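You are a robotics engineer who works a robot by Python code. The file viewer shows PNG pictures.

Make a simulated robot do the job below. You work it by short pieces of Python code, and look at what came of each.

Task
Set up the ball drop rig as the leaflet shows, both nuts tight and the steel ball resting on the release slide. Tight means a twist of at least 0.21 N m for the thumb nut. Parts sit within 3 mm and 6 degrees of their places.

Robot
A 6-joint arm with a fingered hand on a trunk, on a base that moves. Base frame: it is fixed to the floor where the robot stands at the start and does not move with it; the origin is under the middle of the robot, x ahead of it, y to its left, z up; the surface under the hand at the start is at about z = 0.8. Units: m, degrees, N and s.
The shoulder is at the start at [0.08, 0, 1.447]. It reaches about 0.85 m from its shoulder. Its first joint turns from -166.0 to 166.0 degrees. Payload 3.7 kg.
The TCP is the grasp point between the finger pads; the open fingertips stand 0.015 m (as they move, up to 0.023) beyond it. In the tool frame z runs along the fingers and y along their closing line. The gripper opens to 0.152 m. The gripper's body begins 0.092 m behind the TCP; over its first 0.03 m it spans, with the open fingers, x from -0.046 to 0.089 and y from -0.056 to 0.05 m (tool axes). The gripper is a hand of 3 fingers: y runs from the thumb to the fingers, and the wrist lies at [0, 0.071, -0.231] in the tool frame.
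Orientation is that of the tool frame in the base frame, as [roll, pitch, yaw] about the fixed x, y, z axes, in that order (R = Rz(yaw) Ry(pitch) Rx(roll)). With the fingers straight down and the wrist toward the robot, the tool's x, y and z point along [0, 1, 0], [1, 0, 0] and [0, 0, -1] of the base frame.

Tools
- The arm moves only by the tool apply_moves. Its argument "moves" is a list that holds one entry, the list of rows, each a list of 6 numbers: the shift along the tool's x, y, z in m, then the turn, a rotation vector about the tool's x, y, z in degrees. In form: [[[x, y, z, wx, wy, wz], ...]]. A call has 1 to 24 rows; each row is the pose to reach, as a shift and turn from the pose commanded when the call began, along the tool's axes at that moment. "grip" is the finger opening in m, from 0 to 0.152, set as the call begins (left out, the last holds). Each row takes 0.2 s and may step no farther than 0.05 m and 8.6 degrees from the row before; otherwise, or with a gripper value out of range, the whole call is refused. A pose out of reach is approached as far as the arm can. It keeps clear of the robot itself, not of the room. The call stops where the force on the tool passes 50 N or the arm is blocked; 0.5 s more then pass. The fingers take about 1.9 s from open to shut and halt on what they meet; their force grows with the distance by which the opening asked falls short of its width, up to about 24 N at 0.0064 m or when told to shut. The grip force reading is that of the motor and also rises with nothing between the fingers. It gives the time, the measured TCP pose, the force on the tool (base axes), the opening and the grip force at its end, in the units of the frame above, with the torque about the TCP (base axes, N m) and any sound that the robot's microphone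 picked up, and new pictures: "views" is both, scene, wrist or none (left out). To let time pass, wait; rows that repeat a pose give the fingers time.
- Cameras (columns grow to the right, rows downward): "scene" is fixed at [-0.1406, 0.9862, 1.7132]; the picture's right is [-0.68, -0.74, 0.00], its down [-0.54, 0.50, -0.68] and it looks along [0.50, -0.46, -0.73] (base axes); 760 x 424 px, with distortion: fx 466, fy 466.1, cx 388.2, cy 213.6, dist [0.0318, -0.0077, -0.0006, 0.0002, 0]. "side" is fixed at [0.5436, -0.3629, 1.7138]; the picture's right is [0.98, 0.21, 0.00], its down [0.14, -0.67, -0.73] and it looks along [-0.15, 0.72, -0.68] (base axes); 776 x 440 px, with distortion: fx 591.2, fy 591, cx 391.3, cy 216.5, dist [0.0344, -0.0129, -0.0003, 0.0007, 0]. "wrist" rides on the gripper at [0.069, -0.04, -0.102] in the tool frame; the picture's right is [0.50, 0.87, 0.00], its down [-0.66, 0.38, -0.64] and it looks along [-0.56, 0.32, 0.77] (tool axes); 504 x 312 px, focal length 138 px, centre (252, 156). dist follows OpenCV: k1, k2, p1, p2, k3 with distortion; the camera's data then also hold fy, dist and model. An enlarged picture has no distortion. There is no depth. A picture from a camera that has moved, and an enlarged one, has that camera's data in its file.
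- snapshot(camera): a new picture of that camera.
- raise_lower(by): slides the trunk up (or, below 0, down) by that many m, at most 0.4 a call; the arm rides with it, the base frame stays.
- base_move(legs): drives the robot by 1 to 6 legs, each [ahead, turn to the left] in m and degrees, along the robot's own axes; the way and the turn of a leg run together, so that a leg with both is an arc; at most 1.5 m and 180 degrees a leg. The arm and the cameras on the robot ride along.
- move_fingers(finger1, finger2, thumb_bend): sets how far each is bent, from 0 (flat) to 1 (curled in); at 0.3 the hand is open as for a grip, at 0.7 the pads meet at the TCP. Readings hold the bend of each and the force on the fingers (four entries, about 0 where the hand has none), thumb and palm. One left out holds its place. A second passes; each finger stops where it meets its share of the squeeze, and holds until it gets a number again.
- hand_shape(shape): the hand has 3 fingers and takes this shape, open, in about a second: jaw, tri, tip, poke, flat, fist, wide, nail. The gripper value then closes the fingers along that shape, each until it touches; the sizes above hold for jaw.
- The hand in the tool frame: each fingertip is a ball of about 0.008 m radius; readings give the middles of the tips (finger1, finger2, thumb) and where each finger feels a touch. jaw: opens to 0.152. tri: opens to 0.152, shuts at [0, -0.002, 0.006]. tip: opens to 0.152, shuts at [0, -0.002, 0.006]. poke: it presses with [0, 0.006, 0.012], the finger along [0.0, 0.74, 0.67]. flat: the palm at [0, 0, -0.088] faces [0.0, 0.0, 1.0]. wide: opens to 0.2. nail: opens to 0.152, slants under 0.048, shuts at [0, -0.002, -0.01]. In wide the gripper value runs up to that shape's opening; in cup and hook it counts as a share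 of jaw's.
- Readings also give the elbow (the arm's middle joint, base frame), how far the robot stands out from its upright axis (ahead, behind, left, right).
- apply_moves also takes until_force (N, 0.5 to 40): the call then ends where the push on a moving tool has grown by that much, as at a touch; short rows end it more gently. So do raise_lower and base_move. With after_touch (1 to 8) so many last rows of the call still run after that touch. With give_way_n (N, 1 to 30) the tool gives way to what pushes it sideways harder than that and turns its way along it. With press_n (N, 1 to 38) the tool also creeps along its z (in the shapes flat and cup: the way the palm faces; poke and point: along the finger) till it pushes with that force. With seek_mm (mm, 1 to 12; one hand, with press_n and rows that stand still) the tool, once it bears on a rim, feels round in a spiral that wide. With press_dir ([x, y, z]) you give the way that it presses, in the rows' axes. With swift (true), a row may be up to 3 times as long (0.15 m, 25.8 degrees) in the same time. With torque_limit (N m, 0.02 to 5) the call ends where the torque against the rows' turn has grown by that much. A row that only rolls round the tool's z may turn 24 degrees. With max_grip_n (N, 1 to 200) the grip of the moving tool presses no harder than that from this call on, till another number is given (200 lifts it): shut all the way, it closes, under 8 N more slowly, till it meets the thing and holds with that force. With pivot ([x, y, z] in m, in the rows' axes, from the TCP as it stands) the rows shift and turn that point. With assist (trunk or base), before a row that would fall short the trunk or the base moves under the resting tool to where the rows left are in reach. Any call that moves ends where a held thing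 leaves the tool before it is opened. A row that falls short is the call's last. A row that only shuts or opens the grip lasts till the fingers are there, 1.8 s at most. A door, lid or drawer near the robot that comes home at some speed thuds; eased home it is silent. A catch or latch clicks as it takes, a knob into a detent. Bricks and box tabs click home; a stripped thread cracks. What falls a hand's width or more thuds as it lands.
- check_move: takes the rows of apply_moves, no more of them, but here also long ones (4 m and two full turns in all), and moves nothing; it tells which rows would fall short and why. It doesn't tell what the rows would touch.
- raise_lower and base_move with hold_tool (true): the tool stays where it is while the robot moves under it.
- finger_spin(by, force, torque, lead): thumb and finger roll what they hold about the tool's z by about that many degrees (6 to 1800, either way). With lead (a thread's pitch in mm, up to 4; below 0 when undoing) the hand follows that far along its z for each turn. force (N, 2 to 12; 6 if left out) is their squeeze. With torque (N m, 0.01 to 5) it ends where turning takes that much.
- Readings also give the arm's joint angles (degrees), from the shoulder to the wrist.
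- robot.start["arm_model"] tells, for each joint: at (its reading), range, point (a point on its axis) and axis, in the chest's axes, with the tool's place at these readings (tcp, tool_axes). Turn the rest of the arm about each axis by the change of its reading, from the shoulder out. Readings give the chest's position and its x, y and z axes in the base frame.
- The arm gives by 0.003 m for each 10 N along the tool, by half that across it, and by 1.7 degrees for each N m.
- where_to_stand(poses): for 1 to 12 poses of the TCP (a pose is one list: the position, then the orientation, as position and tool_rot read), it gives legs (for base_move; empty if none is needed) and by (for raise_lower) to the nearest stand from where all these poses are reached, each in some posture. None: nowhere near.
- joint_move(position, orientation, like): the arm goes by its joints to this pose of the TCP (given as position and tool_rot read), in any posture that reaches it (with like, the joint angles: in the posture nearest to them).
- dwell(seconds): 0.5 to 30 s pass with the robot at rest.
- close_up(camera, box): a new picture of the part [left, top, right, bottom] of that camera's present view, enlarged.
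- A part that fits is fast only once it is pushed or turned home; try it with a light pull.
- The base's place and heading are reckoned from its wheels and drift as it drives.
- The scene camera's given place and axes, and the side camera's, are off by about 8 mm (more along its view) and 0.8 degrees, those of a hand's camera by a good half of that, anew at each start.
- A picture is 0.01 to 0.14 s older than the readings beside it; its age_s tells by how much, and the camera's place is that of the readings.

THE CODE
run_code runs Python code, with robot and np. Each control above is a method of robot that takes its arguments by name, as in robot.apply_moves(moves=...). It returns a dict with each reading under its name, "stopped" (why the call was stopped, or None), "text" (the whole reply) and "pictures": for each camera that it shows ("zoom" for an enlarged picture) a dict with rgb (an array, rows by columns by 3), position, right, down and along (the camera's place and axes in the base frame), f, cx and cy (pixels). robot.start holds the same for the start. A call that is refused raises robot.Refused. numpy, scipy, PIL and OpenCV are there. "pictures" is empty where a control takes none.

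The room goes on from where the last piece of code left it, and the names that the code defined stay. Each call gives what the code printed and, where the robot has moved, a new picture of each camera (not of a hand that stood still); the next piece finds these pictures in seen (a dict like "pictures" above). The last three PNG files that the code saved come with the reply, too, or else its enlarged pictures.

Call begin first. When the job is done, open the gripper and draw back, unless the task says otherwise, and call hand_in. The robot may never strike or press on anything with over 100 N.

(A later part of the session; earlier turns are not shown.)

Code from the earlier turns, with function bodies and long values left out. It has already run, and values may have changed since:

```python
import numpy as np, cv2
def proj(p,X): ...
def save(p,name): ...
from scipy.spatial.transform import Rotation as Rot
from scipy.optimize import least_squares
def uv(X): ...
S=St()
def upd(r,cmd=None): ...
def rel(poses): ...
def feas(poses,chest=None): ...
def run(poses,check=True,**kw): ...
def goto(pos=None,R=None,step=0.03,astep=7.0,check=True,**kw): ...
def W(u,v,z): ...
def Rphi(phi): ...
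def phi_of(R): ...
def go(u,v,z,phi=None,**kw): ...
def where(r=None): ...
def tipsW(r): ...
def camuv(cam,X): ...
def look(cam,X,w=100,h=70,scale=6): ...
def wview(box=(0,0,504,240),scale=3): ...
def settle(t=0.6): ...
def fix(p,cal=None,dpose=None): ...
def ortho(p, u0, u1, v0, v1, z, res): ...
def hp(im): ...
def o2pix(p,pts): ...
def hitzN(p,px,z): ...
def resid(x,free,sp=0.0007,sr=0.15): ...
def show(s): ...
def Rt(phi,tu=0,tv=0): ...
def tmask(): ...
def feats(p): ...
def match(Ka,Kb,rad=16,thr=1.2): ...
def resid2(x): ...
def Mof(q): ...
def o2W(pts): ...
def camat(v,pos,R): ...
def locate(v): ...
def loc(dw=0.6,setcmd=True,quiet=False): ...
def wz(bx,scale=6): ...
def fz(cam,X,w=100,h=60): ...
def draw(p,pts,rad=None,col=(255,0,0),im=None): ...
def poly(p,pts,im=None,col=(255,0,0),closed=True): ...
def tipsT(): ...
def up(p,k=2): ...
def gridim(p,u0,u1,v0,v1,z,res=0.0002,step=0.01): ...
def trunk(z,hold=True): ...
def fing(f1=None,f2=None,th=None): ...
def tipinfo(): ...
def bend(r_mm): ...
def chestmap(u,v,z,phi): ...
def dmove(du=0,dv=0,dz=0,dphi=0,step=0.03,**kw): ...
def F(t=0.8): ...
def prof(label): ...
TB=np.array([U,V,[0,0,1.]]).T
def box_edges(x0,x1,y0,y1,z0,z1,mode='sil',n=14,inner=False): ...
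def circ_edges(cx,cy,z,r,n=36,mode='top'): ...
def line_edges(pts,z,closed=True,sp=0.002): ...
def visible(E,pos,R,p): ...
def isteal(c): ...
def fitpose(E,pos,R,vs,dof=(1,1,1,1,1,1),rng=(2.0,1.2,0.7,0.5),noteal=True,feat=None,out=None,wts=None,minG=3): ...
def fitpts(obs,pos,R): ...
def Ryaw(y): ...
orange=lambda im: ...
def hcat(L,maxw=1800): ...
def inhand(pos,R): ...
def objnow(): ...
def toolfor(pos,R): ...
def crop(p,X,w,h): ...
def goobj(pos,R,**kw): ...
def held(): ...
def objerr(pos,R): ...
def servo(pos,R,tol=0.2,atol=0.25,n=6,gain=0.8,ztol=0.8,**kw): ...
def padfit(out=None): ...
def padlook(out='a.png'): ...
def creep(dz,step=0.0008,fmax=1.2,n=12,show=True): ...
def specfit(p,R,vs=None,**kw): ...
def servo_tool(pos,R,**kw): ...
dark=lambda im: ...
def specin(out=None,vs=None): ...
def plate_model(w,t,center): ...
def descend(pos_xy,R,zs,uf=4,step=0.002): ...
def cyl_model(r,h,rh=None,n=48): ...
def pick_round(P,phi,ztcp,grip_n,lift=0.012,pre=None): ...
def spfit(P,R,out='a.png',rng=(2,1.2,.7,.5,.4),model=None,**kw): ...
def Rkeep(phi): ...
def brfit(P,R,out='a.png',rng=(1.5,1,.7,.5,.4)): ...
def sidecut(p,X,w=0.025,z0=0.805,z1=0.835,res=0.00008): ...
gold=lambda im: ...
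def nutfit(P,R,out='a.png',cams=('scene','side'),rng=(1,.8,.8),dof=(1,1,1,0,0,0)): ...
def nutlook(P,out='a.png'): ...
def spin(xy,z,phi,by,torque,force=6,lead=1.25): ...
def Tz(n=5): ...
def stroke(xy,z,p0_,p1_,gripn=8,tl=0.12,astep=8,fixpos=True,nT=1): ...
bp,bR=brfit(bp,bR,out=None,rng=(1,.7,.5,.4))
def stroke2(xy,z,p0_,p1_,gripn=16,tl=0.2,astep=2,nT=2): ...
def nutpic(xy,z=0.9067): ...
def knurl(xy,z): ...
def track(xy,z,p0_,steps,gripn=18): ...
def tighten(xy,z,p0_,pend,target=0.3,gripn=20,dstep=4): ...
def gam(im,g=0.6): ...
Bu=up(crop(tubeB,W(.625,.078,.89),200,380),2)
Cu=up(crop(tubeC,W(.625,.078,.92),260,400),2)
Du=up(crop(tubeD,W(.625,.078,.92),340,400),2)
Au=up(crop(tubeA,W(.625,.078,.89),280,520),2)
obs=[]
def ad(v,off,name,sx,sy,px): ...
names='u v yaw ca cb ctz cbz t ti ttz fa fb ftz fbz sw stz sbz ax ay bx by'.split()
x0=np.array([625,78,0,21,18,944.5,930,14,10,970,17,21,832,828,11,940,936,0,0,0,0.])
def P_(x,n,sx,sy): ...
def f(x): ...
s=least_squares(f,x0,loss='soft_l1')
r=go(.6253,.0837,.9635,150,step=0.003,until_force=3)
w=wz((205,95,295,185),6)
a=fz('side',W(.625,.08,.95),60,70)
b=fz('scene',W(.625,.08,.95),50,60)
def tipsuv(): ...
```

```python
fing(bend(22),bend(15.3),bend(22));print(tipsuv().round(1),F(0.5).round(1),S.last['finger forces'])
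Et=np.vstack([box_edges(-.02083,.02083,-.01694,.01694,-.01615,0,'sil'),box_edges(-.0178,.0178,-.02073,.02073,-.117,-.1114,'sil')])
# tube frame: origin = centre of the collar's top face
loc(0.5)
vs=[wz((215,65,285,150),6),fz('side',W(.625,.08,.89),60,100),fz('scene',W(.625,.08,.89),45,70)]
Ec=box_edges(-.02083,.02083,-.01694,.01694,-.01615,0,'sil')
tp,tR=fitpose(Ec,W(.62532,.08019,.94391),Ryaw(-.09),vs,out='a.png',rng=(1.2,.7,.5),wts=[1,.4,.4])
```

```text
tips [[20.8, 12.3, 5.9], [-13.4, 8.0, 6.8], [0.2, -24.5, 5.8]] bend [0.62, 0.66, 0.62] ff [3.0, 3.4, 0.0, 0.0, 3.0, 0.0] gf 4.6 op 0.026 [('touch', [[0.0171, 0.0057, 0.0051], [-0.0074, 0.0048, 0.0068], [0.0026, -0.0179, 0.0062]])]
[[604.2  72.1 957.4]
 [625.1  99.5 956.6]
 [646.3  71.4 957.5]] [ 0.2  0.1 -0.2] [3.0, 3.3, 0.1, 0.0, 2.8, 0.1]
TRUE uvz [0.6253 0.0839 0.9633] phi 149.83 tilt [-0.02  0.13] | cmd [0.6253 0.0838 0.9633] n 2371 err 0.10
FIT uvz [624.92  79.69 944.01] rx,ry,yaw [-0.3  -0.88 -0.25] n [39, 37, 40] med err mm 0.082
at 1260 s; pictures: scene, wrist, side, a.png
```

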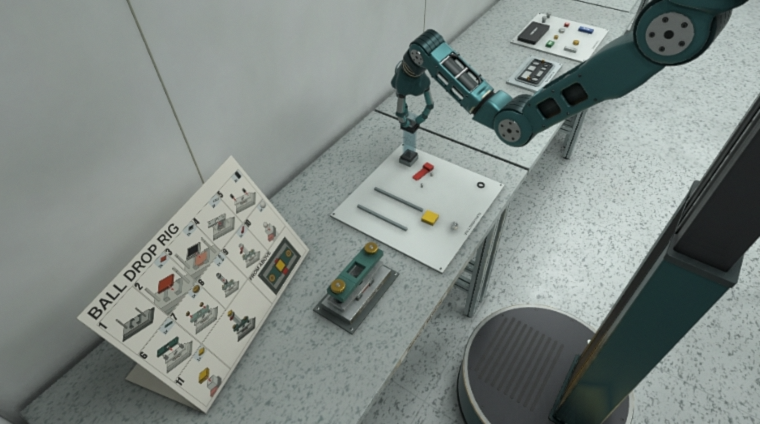

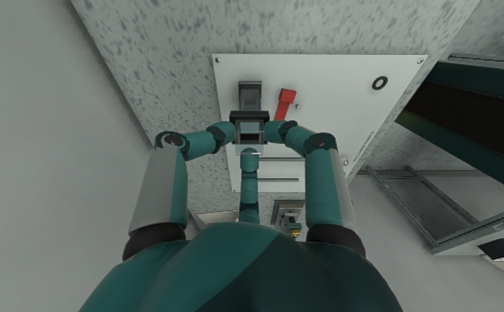

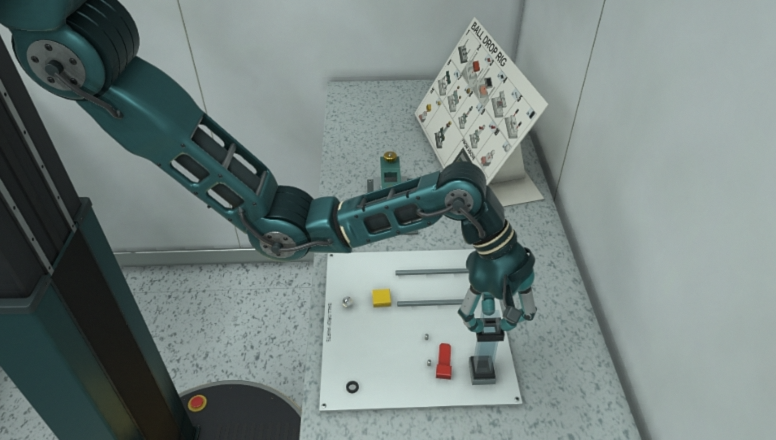

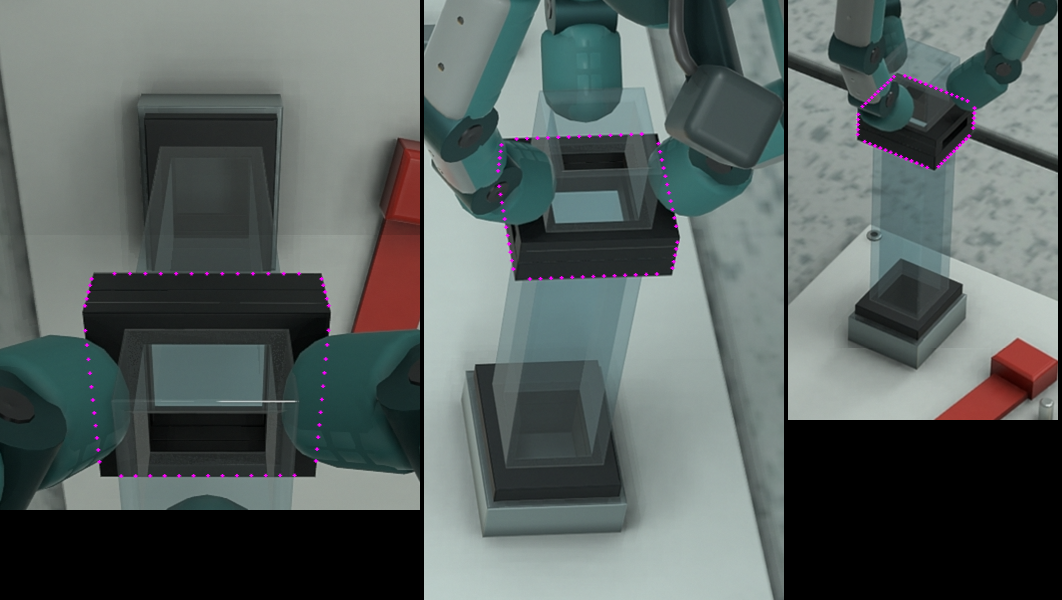

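```python
fing(bend(19.3),bend(12.8),bend(19.3));print(tipsuv().round(1),F(0.5).round(1),S.last['finger forces'])
for k in range(3):
    r=dmove(dz=0.007,step=0.002,until_force=5);print(r['stopped'],F(0.5).round(1),S.last['wrist_torque'],S.last['finger forces'])
    if r['stopped']: break
else:
    r=dmove(dz=0.02,step=0.005);loc(0.8)
vs=[wz((215,65,285,150),6),fz('side',W(.625,.08,.92),60,110),fz('scene',W(.625,.08,.92),45,80)]
save(hcat([v['rgb'] for v in vs]),'a.png')
```

```text
tips [[19.9, 11.4, 7.2], [-13.4, 8.0, 6.8], [0.5, -23.4, 6.1]] bend [0.62, 0.66, 0.63] ff [5.3, 2.0, 0.1, 0.0, 4.5, 0.0] gf 5.5 op 0.0254 [('touch', [[0.0173, 0.0057, 0.0066], [-0.0085, 0.0048, 0.0075], [0.0033, -0.0179, 0.0072]])]
[[605.4  72.5 956.1]
 [625.1  99.5 956.5]
 [645.3  71.7 957.2]] [0.  0.2 1.2] [5.2, 5.1, 0.1, 0.0, 7.8, 0.1]
None [-0.1 -0.3 -1. ] [0.01, -0.01, 0.0] [5.0, 4.8, 0.0, 0.0, 7.7, 0.0]
None [-0.2 -0.1 -0.7] [0.03, 0.01, -0.02] [5.1, 4.9, 0.0, 0.0, 7.7, 0.1]
None [ 0.  -0.1 -0.8] [0.01, 0.0, -0.02] [5.2, 4.6, 0.0, 0.0, 7.8, 0.0]
TRUE uvz [0.6254 0.0834 1.0044] phi 149.84 tilt [-0.03  0.09] | cmd [0.6253 0.0839 1.0043] n 2083 err 0.10
at 1269 s; pictures: scene, wrist, side, a.png
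```

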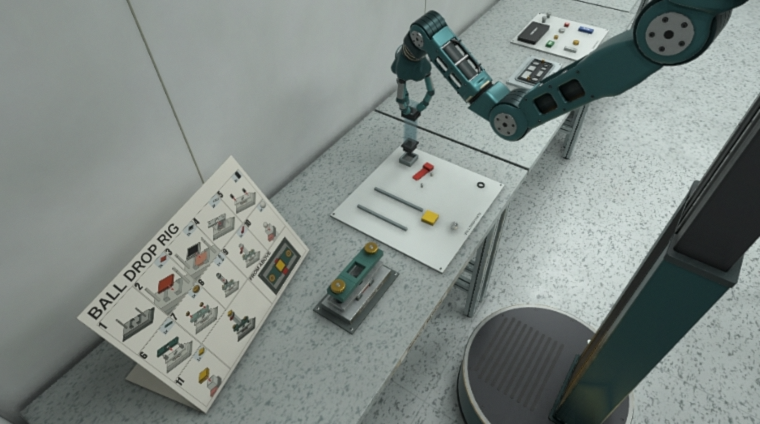

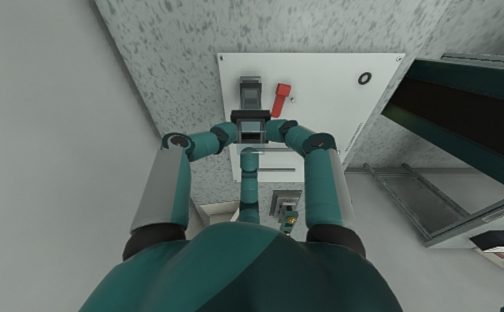

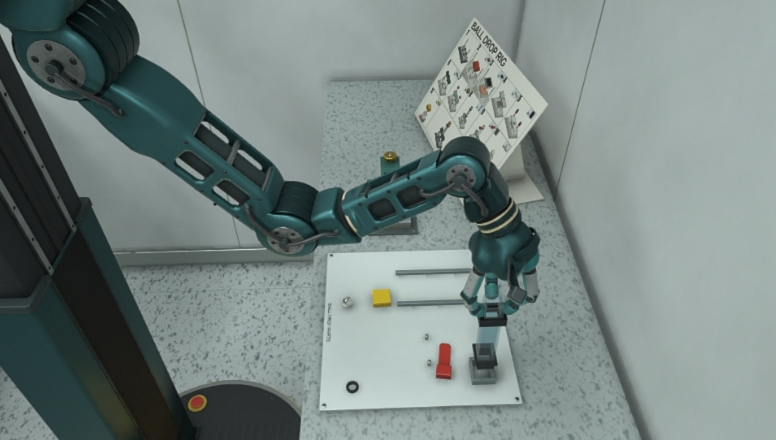

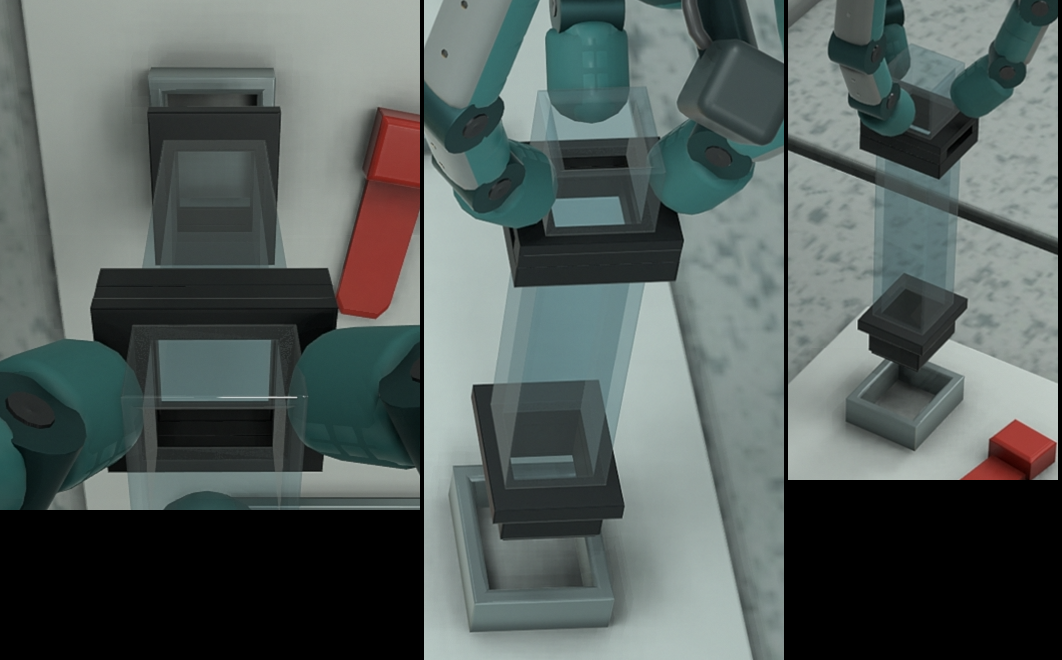

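```python
Efl=box_edges(-.0178,.0178,-.02073,.02073,-.117,-.1114,'sil')
Esp=box_edges(-.014,.014,-.017,.017,-.133,-.117,'sil');Esp=Esp[(Esp[:,2]<-.1329)]
Et=np.vstack([Ec,Efl])
tp,tR=fitpose(Et,W(.6253,.0802,.985),Ryaw(0),vs,rng=(2,1.2,.7,.5),wts=[1,.4,.4])
tp,tR=fitpose(Et,tp,tR,vs,rng=(.7,.5),wts=[1,.4,.4],out='a.png')
inhand(tp,tR);print(S.obj[0]*1000)
L=[]
for v in vs[1:]:
    im=poly(v,[tp+tR@np.array(p) for p in [(-.014,-.017,-.133),(.014,-.017,-.133),(.014,.017,-.133),(-.014,.017,-.133)]]);L.append(cv2.resize(im,None,fx=1.6,fy=1.6,interpolation=cv2.INTER_CUBIC))
save(hcat(L),'b.png')
go(.6253,.0837,1.09,150,step=0.015)
go(.486,.533,1.09,150,step=0.02)
loc(0.8);tipinfo()
```

```text
FIT uvz [623.78  78.68 984.1 ] rx,ry,yaw [-0.74 -0.36  0.06] n [75, 88, 91] med err mm 0.082
FIT uvz [623.76  78.68 984.11] rx,ry,yaw [-0.74 -0.37  0.08] n [75, 88, 91] med err mm 0.083
[ 4.9274 -0.9945 20.2572]
TRUE uvz [0.4849 0.5324 1.0897] phi 149.83 tilt [-0.05  0.08] | cmd [0.486 0.533 1.09 ] n 3917 err 0.12
  tips [[22.4, 12.9, 7.1], [-13.2, 8.4, 6.5], [0.3, -21.3, 6.4]] bend [0.61, 0.66, 0.64] ff [5.1, 4.5, 0.1, 0.1, 7.6, 0.1] gf 8.7 op 0.0249 [('touch', [[0.0191, 0.0076, 0.0062], [-0.0074, 0.0036, 0.0074], [0.0022, -0.0162, 0.0067]])]
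at 1277 s; pictures: scene, wrist, side, a.png, b.png
```

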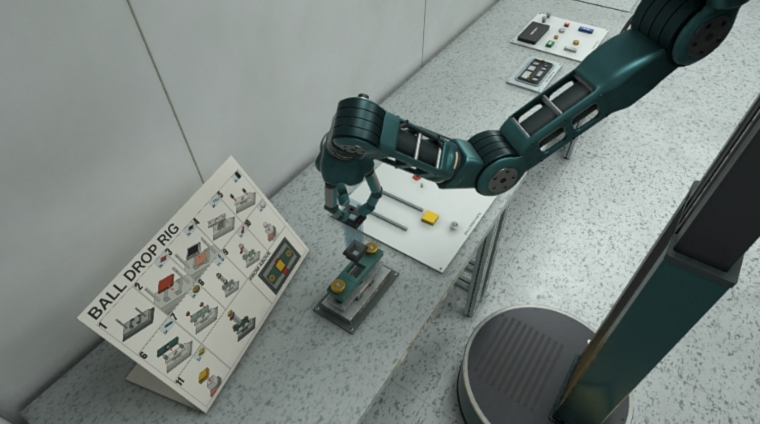

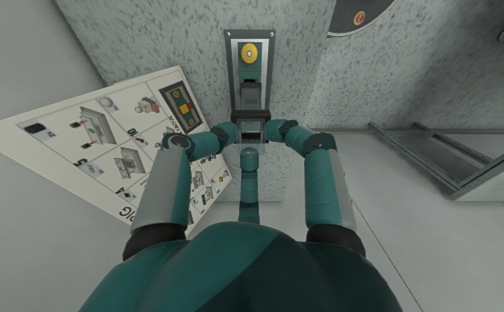

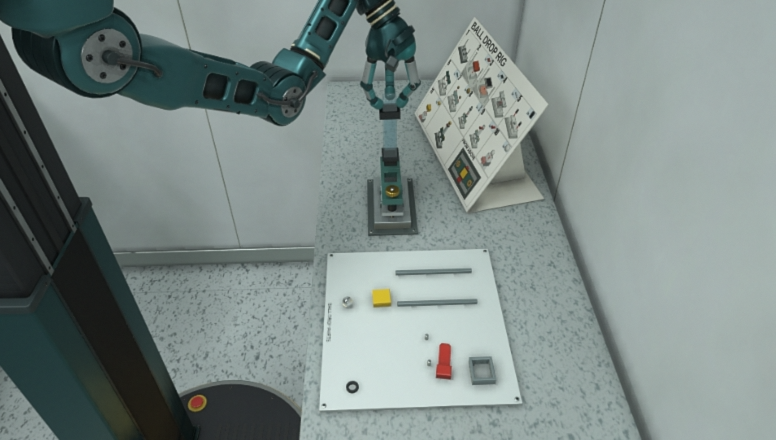

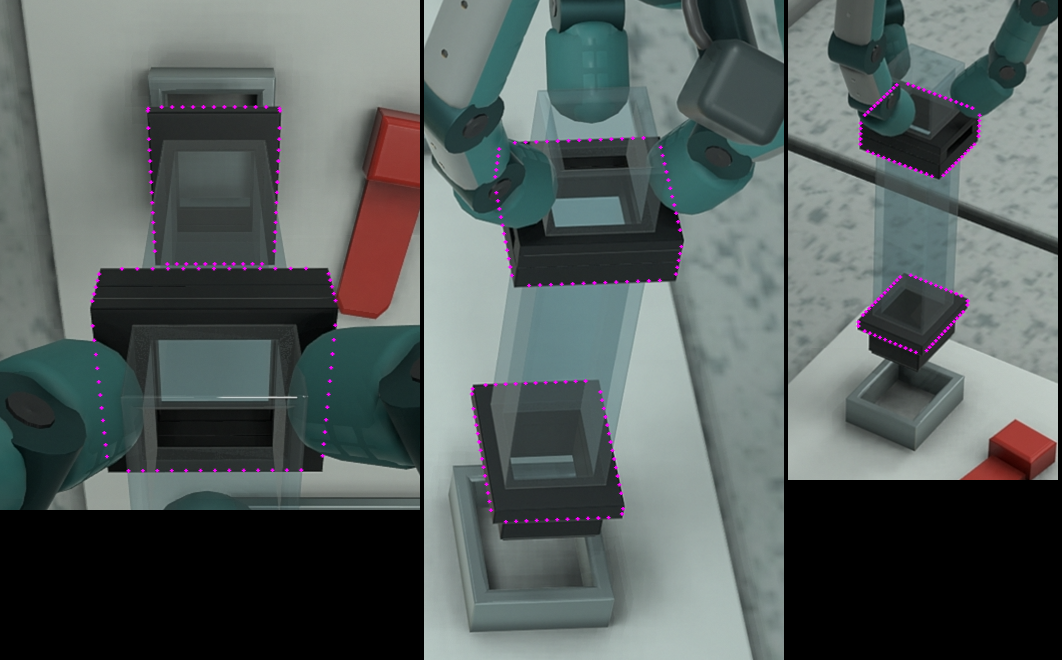

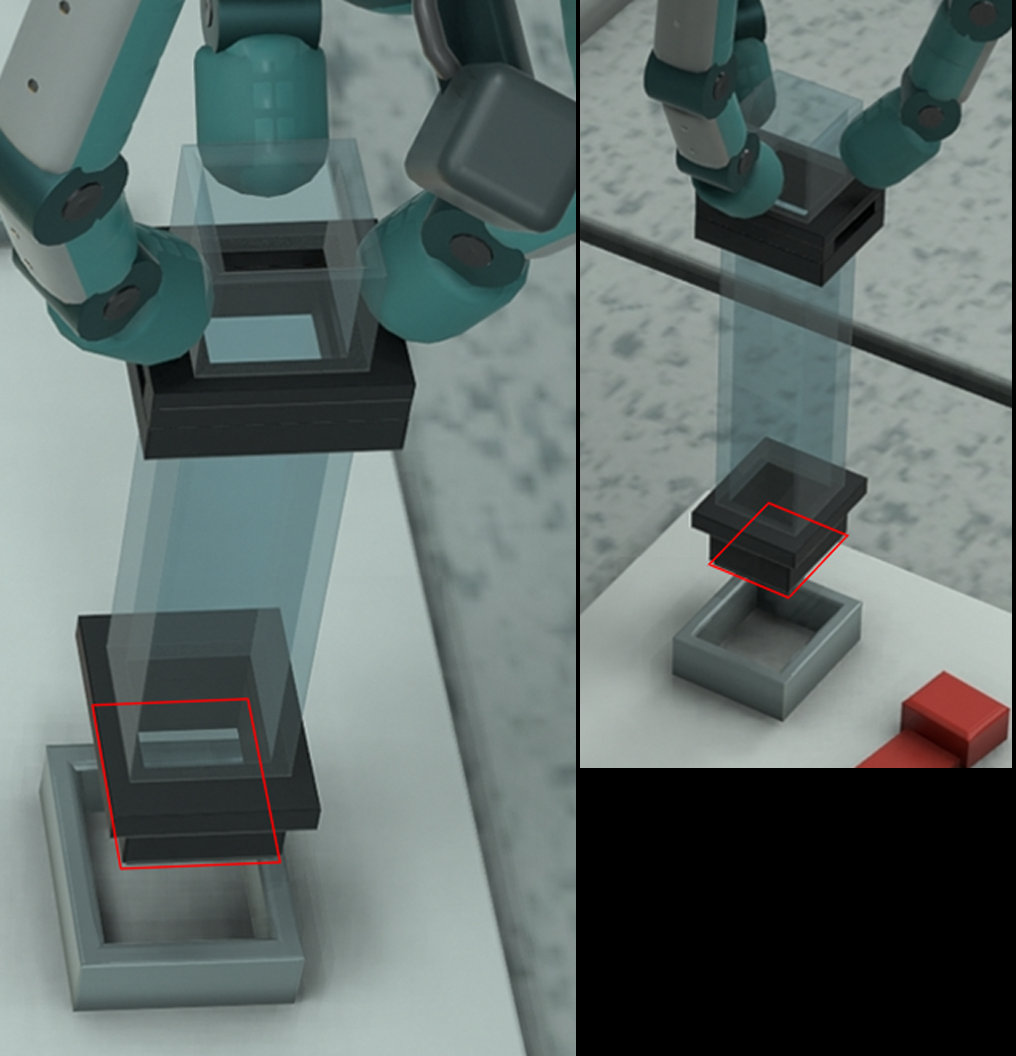

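```python
print(uv(bp),Rot.from_matrix(TB.T@bR).as_euler('xyz',degrees=True))
go(.486+0.05,.533,1.09,150,step=0.02);loc(0.8)
vs=[wz((235,45,315,135),6),fz('side',W(.486,.529,.89),50,70),fz('scene',W(.486,.529,.89),70,70)]
save(hcat([gam(v['rgb']) for v in vs]),'a.png')
save(hcat([gam(gridim(v,.46,.515,.49,.57,.8915,0.00015)) for v in vs]),'b.png')
```

```text
[0.4857 0.5287 0.8914] [-0.6422  0.3046 -0.2298]
TRUE uvz [0.5362 0.5331 1.0892] phi 150.31 tilt [-0.09 -0.03] | cmd [0.536 0.533 1.09 ] n 3651 err 0.12
at 1279 s; pictures: scene, wrist, side, a.png, b.png
```

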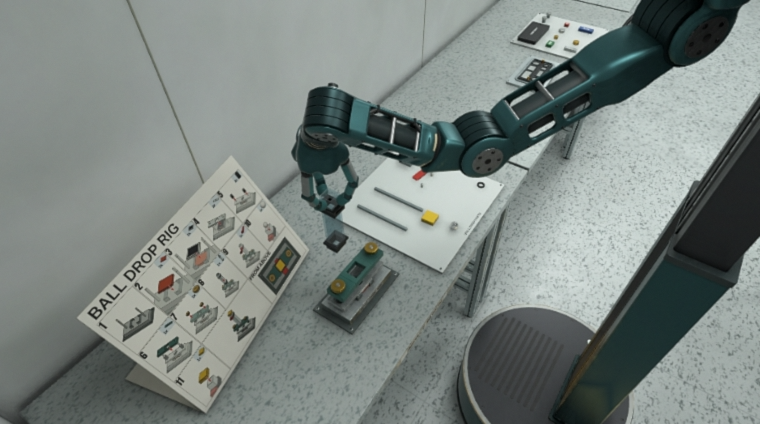

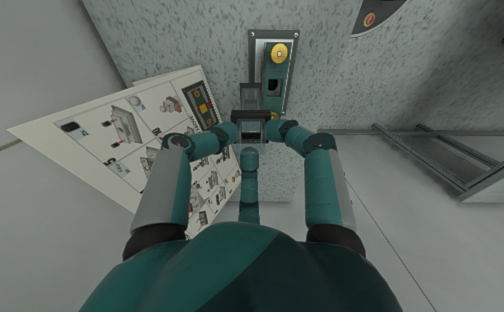

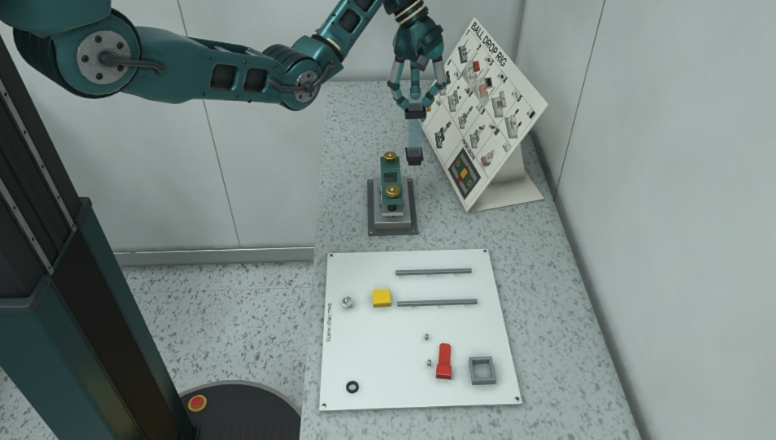

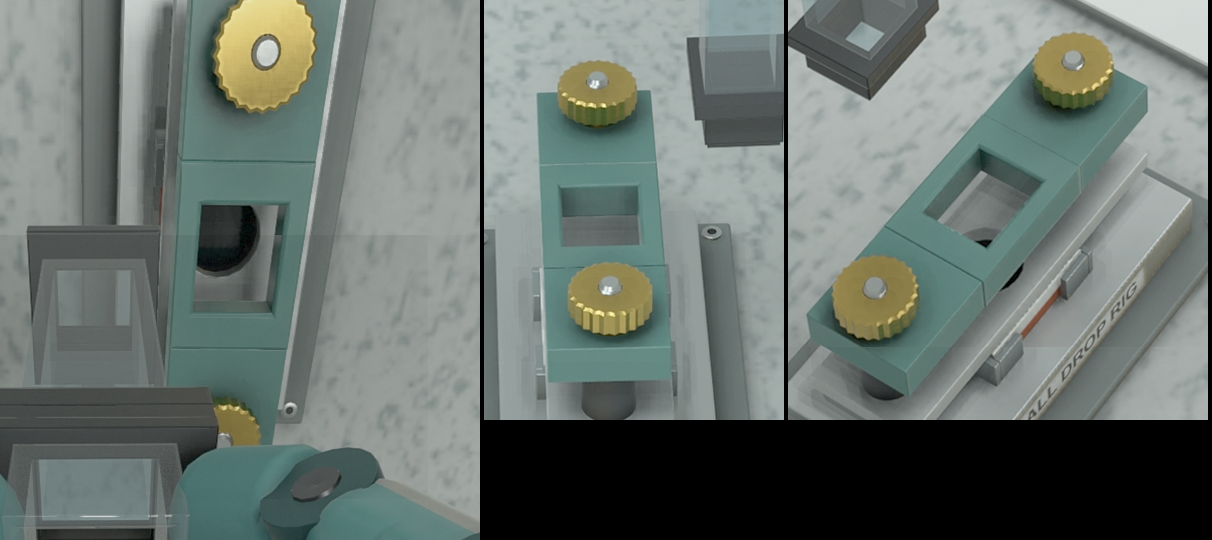

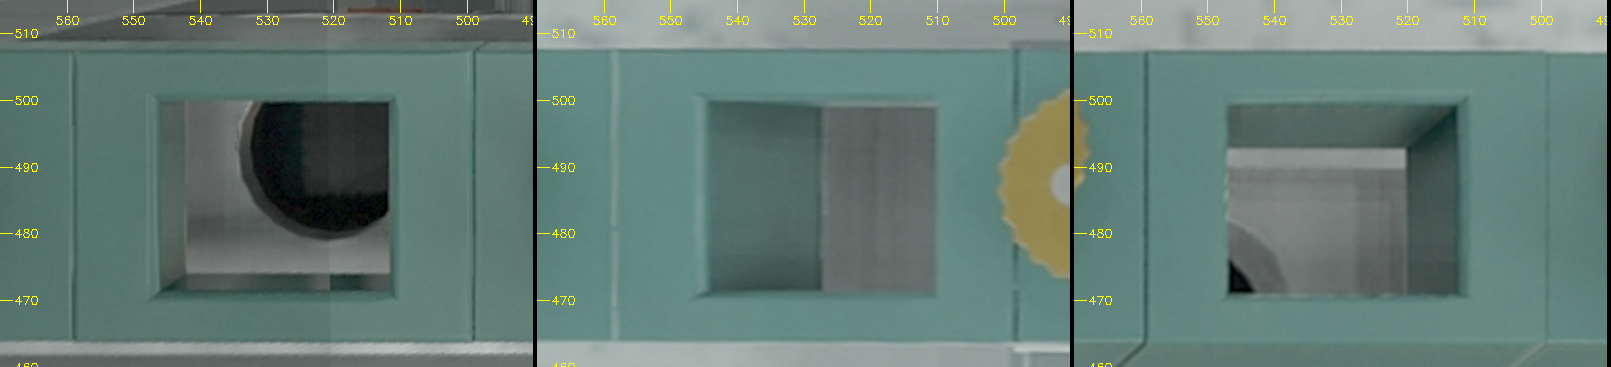

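```python
def tubefit(P,R,out='a.png',rng=(1.5,1,.7,.5),wts=[1,.4,.4],E=None):
    mid=P+R@np.array([0,0,-.06])
    vs=[wz((215,65,285,150),6),fz('side',mid,50,85),fz('scene',mid,60,85)]
    return fitpose(Et if E is None else E,P,R,vs,rng=rng,wts=wts,out=out,noteal=False)
p_,R_=objnow();tp,tR=tubefit(p_,R_)
FOOT=np.array([0,0,-.1325])
inhand(tp+tR@FOOT,tR);print(S.obj[0]*1000)
SK=np.array([.4856,.5290])
goobj(W(*SK,0.935),Ryaw(-0.1),step=0.015)
loc(0.5);goobj(W(*SK,0.912),Ryaw(-0.1),step=0.008)
servo(W(*SK,0.899),Ryaw(-0.1),tol=0.4,atol=0.3,n=5,until_force=3)
p_,R_=objnow();tp,tR=tubefit(p_-R_@FOOT,R_,out='b.png');print('foot',uv(tp+tR@FOOT)*1000)
```

```text
FIT uvz [ 534.48  528.22 1068.77] rx,ry,yaw [-0.98 -0.44  0.65] n [75, 96, 94] med err mm 0.066
[  6.2896  -3.0925 152.919 ]
TRUE uvz [0.4878 0.5333 1.0882] phi 149.27 tilt [-0.46  0.96] | cmd [0.4875 0.5335 1.088 ] n 3691 err 0.12
   err mm [ 1.06  0.36 14.14] deg [ 0.03 -0.08  0.2 ] F [-0.2 -0.  -0.9]
   err mm [0.63 0.15 0.29] deg [ 0.04 -0.09  0.19] F [ 0.  -0.3 -0.8]
   err mm [0.61 0.14 0.27] deg [ 0.03 -0.09  0.19] F [ 0.3 -0.1 -0.8]
   err mm [-0.1  -0.1  -0.53] deg [ 0.03 -0.09 -0.31] F [ 0.3  0.3 -0.6]
   err mm [-1.31 -0.84  0.17] deg [-0.27  0.35 -0.31] F [-0.1 -0.3 -1. ]
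FIT uvz [ 485.02  528.53 1032.03] rx,ry,yaw [ 0.49  0.34 -0.39] n [88, 80, 94] med err mm 0.099
foot [484.2427 529.6594 899.5331]
at 1286 s; pictures: scene, wrist, side, a.png, b.png
```

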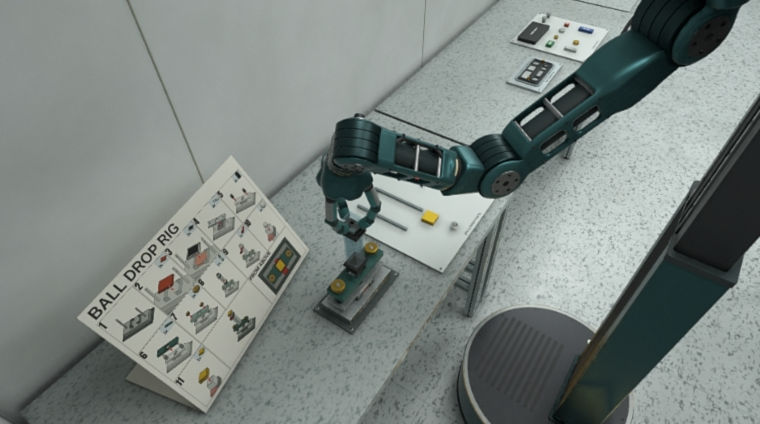

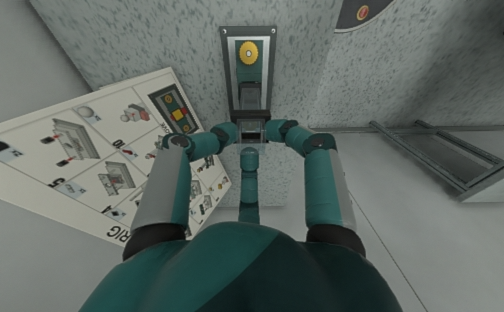

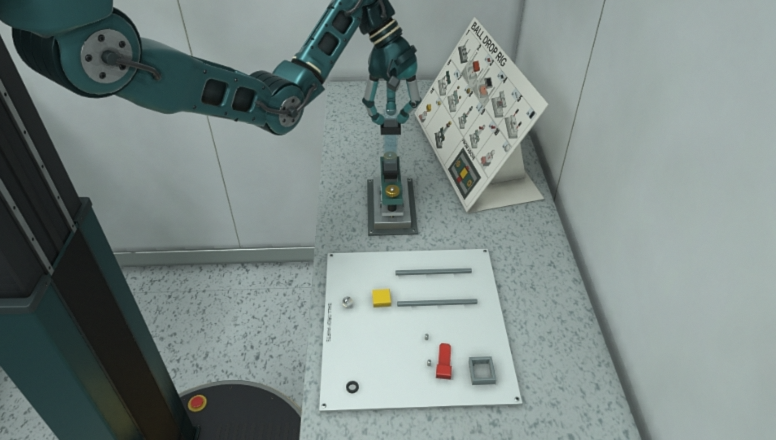

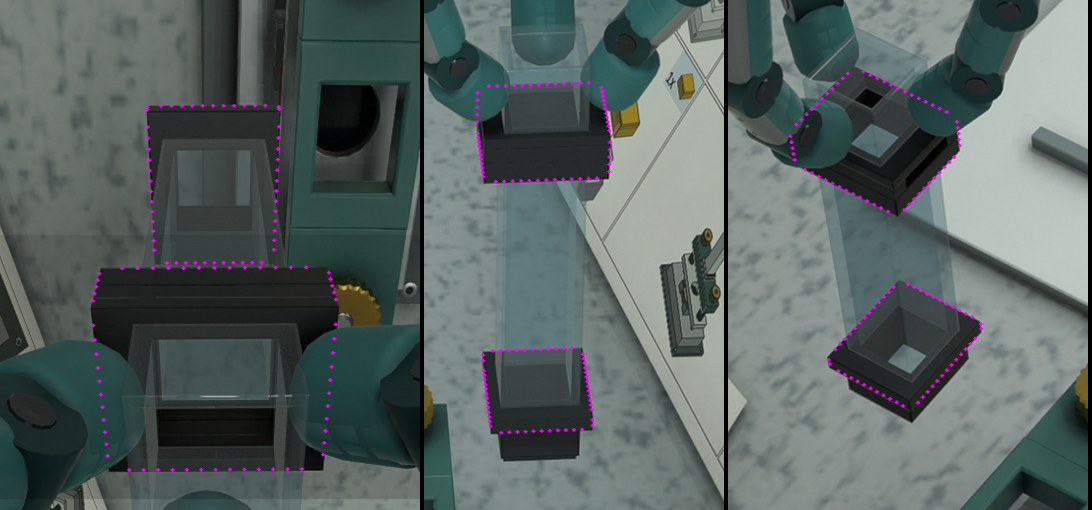

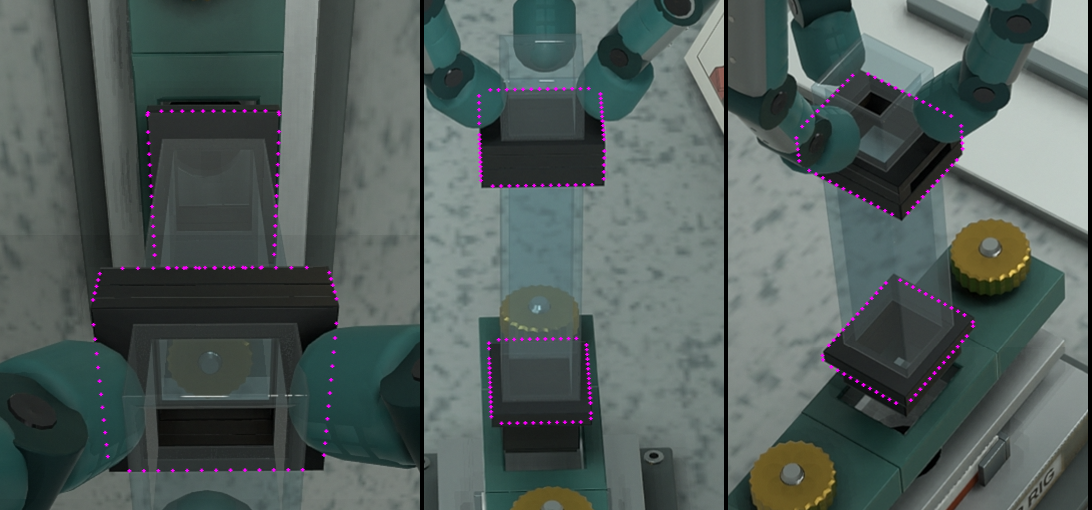

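```python
def tservo(pos,R,tol=0.3,n=6,gain=0.8,ztol=0.8,uf=None):
    for k in range(n):
        loc(0.5,quiet=True);e,a=objerr(pos,R);print('   err',e.round(2),'deg',a.round(2),'F',uv(np.array(S.last['mean force'])).round(1))
        if np.abs(e[:2]).max()<tol and abs(e[2])<ztol: return True
        if k==n-1: return False
        g=1.0 if np.abs(e).max()>2 else gain
        r=dmove(*(-e/1000*g),step=0.004,**({'until_force':uf} if uf else {}))
        if r['stopped']: print(r['stopped']);return False
def tdesc(xy,R,zs,uf=3,step=0.0015,fmax=3):
    for z in zs:
        p,_=objnow();e=uv(W(*xy,z)-p)
        r=dmove(e[0]*0.7,e[1]*0.7,e[2],step=step,until_force=uf);st=r['stopped']
        loc(0.5,quiet=True);e,a=objerr(W(*xy,z),R);f=uv(np.array(S.last['mean force']));print(z,'err',e.round(2),a.round(2),'F',f.round(1),'T',S.last['wrist_torque'],S.last['finger forces'],st)
        if st or np.linalg.norm(f)>fmax: return False
    return True
tservo(W(*SK,0.895),Ryaw(-0.1),tol=0.3,uf=3)
ok_=tdesc(SK,Ryaw(-0.1),[0.8925,0.8905,0.888])
vs=[wz((225,65,275,110),6),fz('side',W(*SK,.9),40,45),fz('scene',W(*SK,.9),45,45)]
save(hcat([gam(up(v,2)['rgb']) for v in vs]),'a.png')
```

```text
err [-1.2  -0.6   3.74] deg [-0.26  0.34 -0.31] F [-0.1 -0.3 -0.5]
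   err [-0.91 -0.12 -0.32] deg [-0.26  0.34 -0.3 ] F [-0.  -0.3 -0.6]
   err [ 0.21 -0.36 -0.09] deg [-0.26  0.34 -0.32] F [ 0.2 -0.7 -0.5]
   err [-0.29  0.65  0.46] deg [-0.26  0.34 -0.31] F [-0.   0.2 -1.1]
   err [ 0.3   0.05 -0.  ] deg [-0.26  0.34 -0.32] F [ 0.4 -0.2 -0.7]
   err [0.34 0.09 0.04] deg [-0.26  0.34 -0.31] F [ 0.3 -0.  -0.7]
0.8925 err [0.56 0.52 0.25] [-0.26  0.34 -0.31] F [-0.1 -0.  -0.8] T [0.02, 0.0, 0.03] [5.3, 4.5, 0.0, 0.0, 7.5, 0.0] None
0.8905 err [-0.88  0.04 -0.64] [-0.26  0.34 -0.3 ] F [ 0.   0.5 -0.7] T [-0.01, 0.04, -0.01] [5.3, 4.5, 0.1, 0.1, 7.4, 0.1] None
0.888 err [-0.01 -0.24  0.68] [-0.25  0.35 -0.31] F [ 0.2  0.1 -0.7] T [-0.03, -0.01, -0.01] [4.6, 3.5, 0.0, 0.0, 5.7, 0.1] None
at 1296 s; pictures: scene, wrist, side, a.png
```

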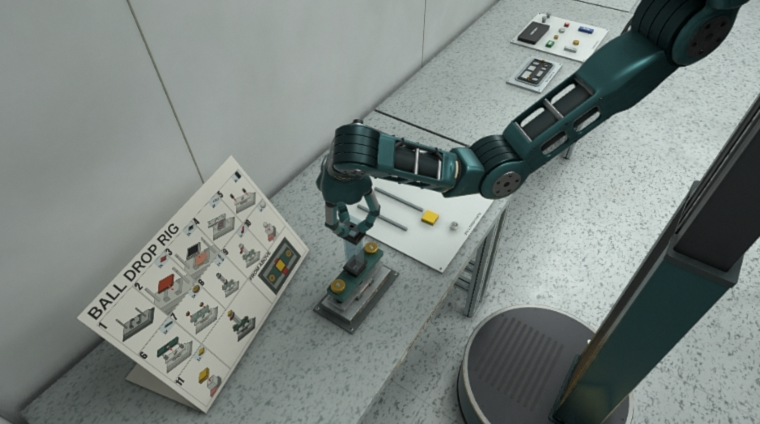

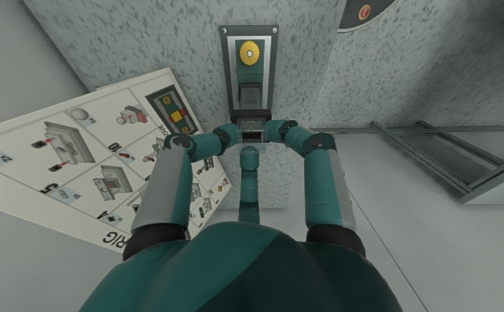

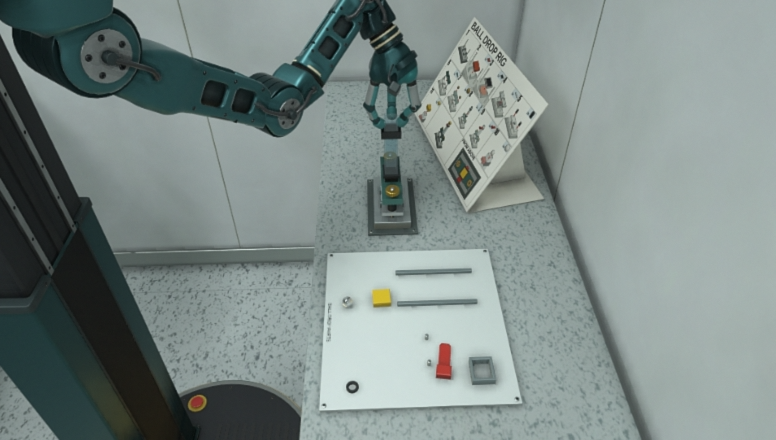

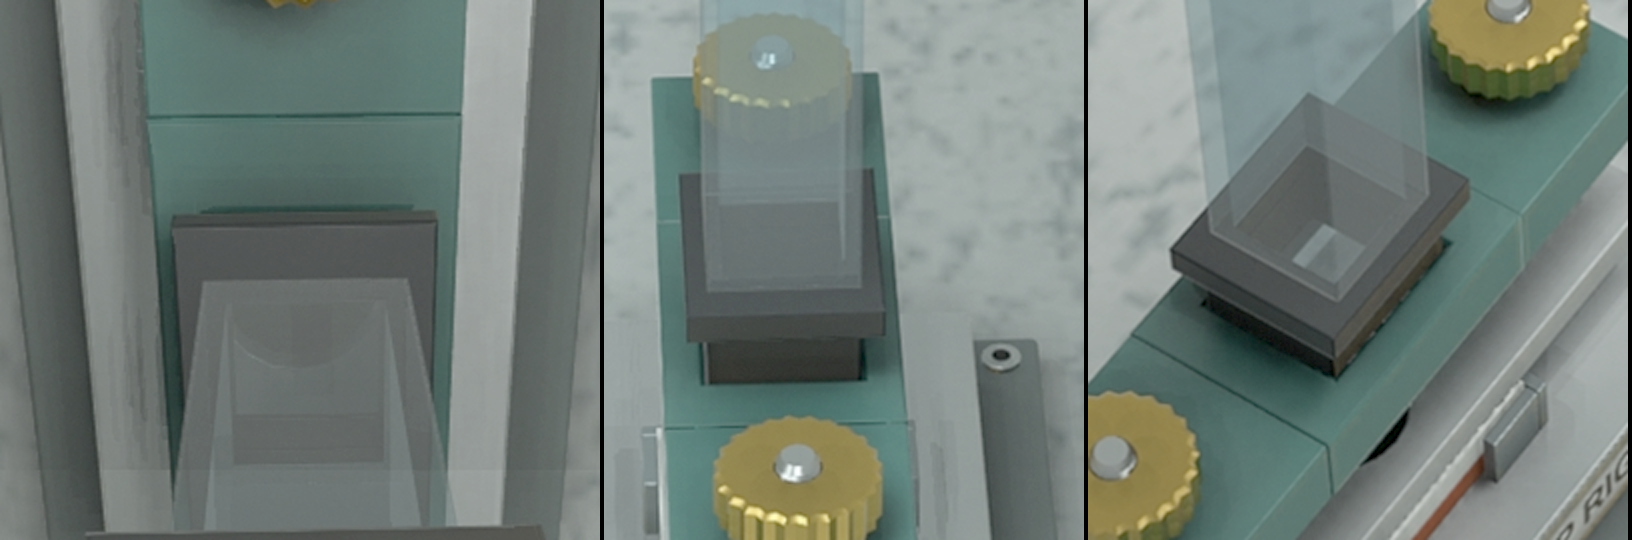

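```python
ok_=tdesc(SK,Ryaw(-0.1),[0.886,0.883,0.880,0.878,0.8768],fmax=2)
vs=[wz((225,65,275,110),6),fz('side',W(*SK,.9),40,45),fz('scene',W(*SK,.9),45,45)]
save(hcat([gam(up(v,2)['rgb']) for v in vs]),'a.png')
p_,R_=objnow();tp,tR=tubefit(p_-R_@FOOT,R_,out='b.png',rng=(1,.7,.5));print('foot',uv(tp+tR@FOOT)*1000)
```

```text
0.886 err [ 0.1   0.15 -0.24] [-0.26  0.35 -0.31] F [ 0.2 -0.2 -0.6] T [0.04, 0.02, -0.01] [4.6, 3.4, 0.0, 0.0, 5.7, 0.0] None
0.883 err [-0.01 -0.85 -0.79] [-0.25  0.35 -0.31] F [ 0.6 -0.2 -0.8] T [-0.01, 0.03, -0.02] [4.6, 3.4, 0.0, 0.1, 5.6, 0.0] None
0.88 err [-0.3   0.58  0.83] [-0.26  0.33 -0.31] F [ 0.4  0.3 -0.8] T [-0.02, 0.01, 0.02] [4.5, 3.4, 0.0, 0.1, 5.6, 0.0] None
0.878 err [ 0.23  0.04 -0.14] [-0.26  0.36 -0.32] F [ 0.3  0.2 -0.7] T [-0.02, 0.01, 0.0] [4.6, 3.4, 0.0, 0.0, 5.6, 0.0] None
0.8768 err [ 0.28  0.31 -0.43] [-0.26  0.35 -0.31] F [ 0.1  0.2 -0.4] T [0.0, 0.02, 0.0] [4.7, 3.4, 0.0, 0.0, 5.6, 0.0] None
FIT uvz [ 486.    529.34 1008.74] rx,ry,yaw [-0.09  0.1   0.02] n [90, 96, 94] med err mm 0.127
foot [485.7706 529.1395 876.2418]
at 1302 s; pictures: scene, wrist, side, a.png, b.png
```

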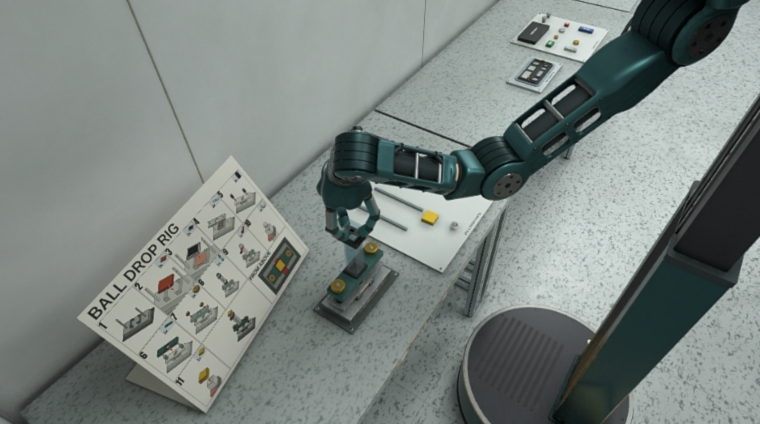

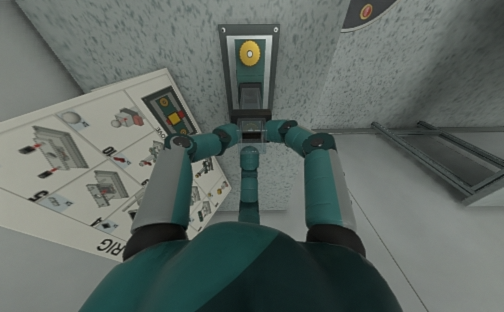

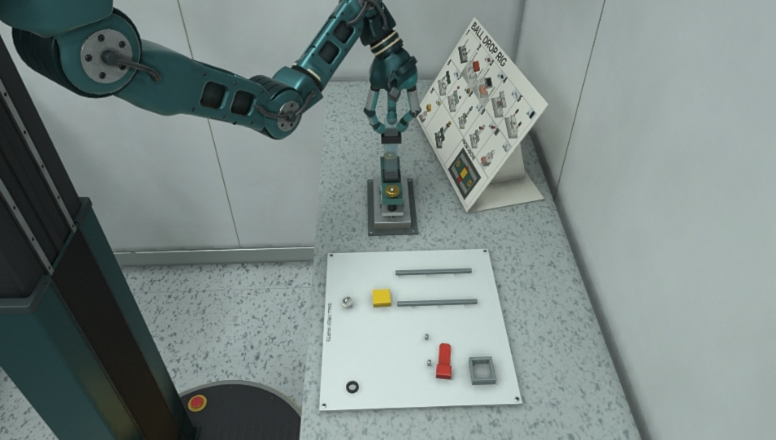

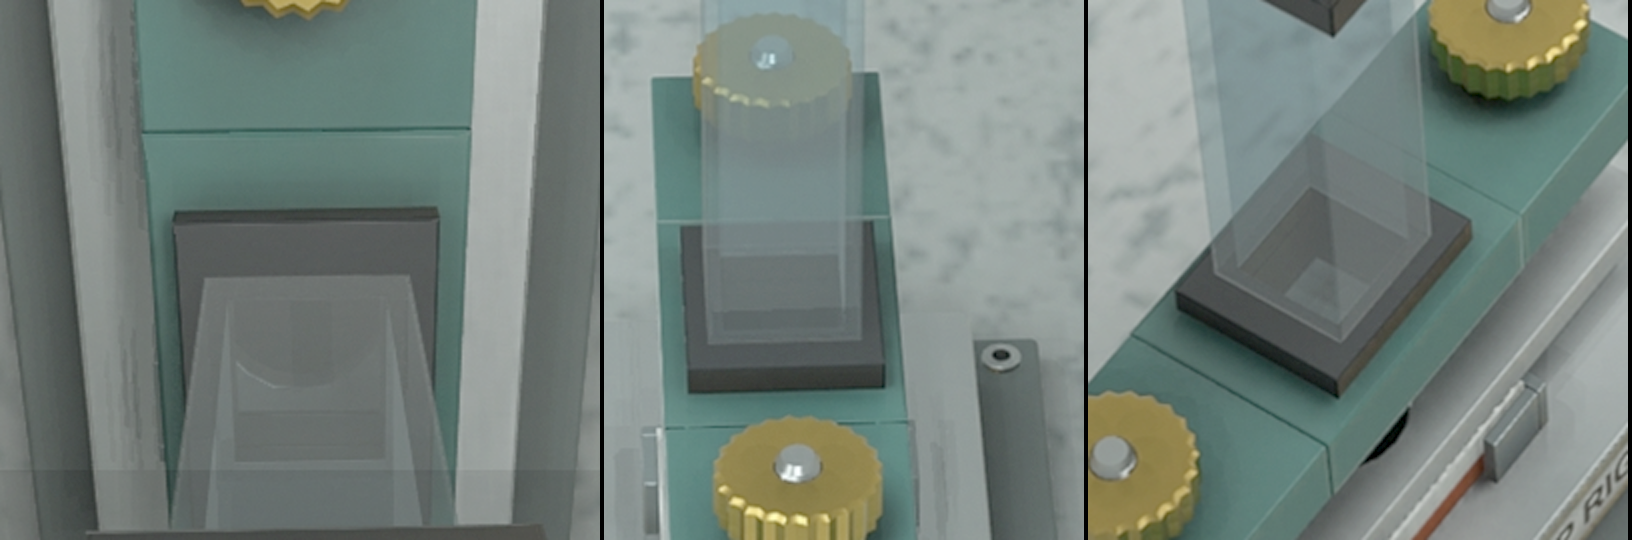

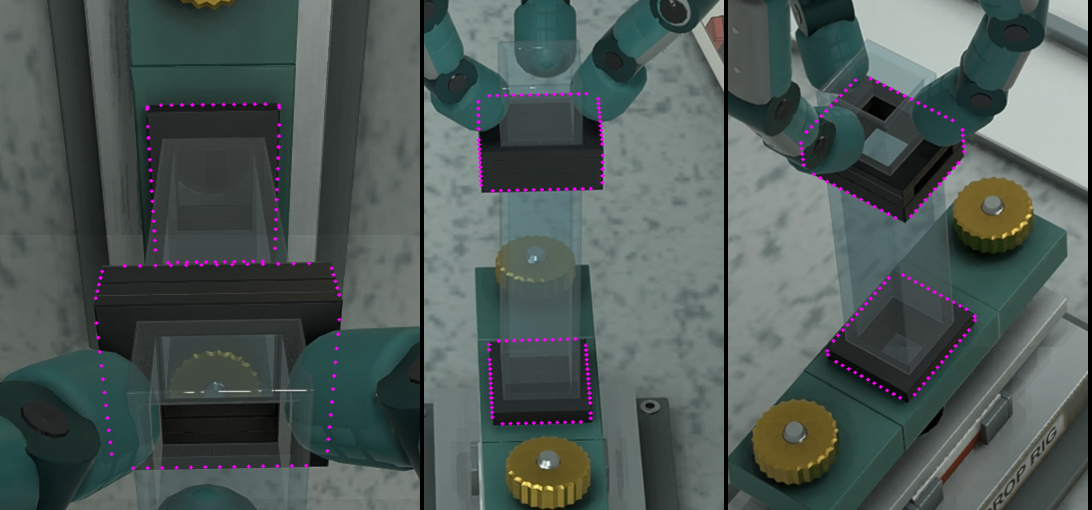

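```python
f=creep(0.003,step=0.0006,fmax=2.0)
fing(bend(24.5),bend(17.5),bend(24.5));print(F(0.5).round(1))
fing(bend(32),bend(26),bend(32));print(F(0.5).round(1))
dmove(dz=0.04,step=0.005);loc(0.6)
P=W(.486,.5293,1.0085)
vs=[wz((215,55,285,150),6),fz('side',P-[0,0,.05],50,85),fz('scene',P-[0,0,.05],60,85)]
tp,tR=fitpose(Et,P,Ryaw(0),vs,rng=(1.2,.7,.5),wts=[1,.4,.4],out='a.png',noteal=False)
```

```text
1.0287 [-0.  -0.1  0.5] [4.7, 3.5, 0.1, 0.1, 5.7, 0.1]
1.0281 [0.4 0.1 0.1] [4.7, 3.6, 0.0, 0.0, 5.7, 0.0]
1.0275 [-0.2  0.3  1.8] [4.7, 3.6, 0.0, 0.1, 6.2, 0.0]
1.0269 [0.4 0.8 4.4] [5.1, 3.8, 0.0, 0.1, 6.6, 0.0]
  tips [[22.7, 13.8, 6.3], [-15.9, 9.2, 5.7], [-0.5, -26.1, 6.0]] bend [0.61, 0.65, 0.6] ff [0.1, 0.0, 0.0, 0.0, 0.0, 0.1] gf 0.5 op 0.03 []
[-0.  -0.3  0.2]
  tips [[27.6, 16.3, 6.3], [-23.1, 14.2, 6.0], [-0.3, -32.5, 5.9]] bend [0.57, 0.6, 0.57] ff [0.0, 0.1, 0.1, 0.0, 0.1, 0.0] gf 0.0 op 0.0412 []
[ 0.4  0.2 -0.1]
TRUE uvz [0.4881 0.5332 1.0675] phi 149.25 tilt [-0.86  0.7 ] | cmd [0.4888 0.5344 1.0669] n 3863 err 0.12
FIT uvz [ 485.98  529.25 1008.7 ] rx,ry,yaw [-0.14  0.05  0.06] n [97, 110, 109] med err mm 0.106
at 1312 s; pictures: scene, wrist, side, a.png
```

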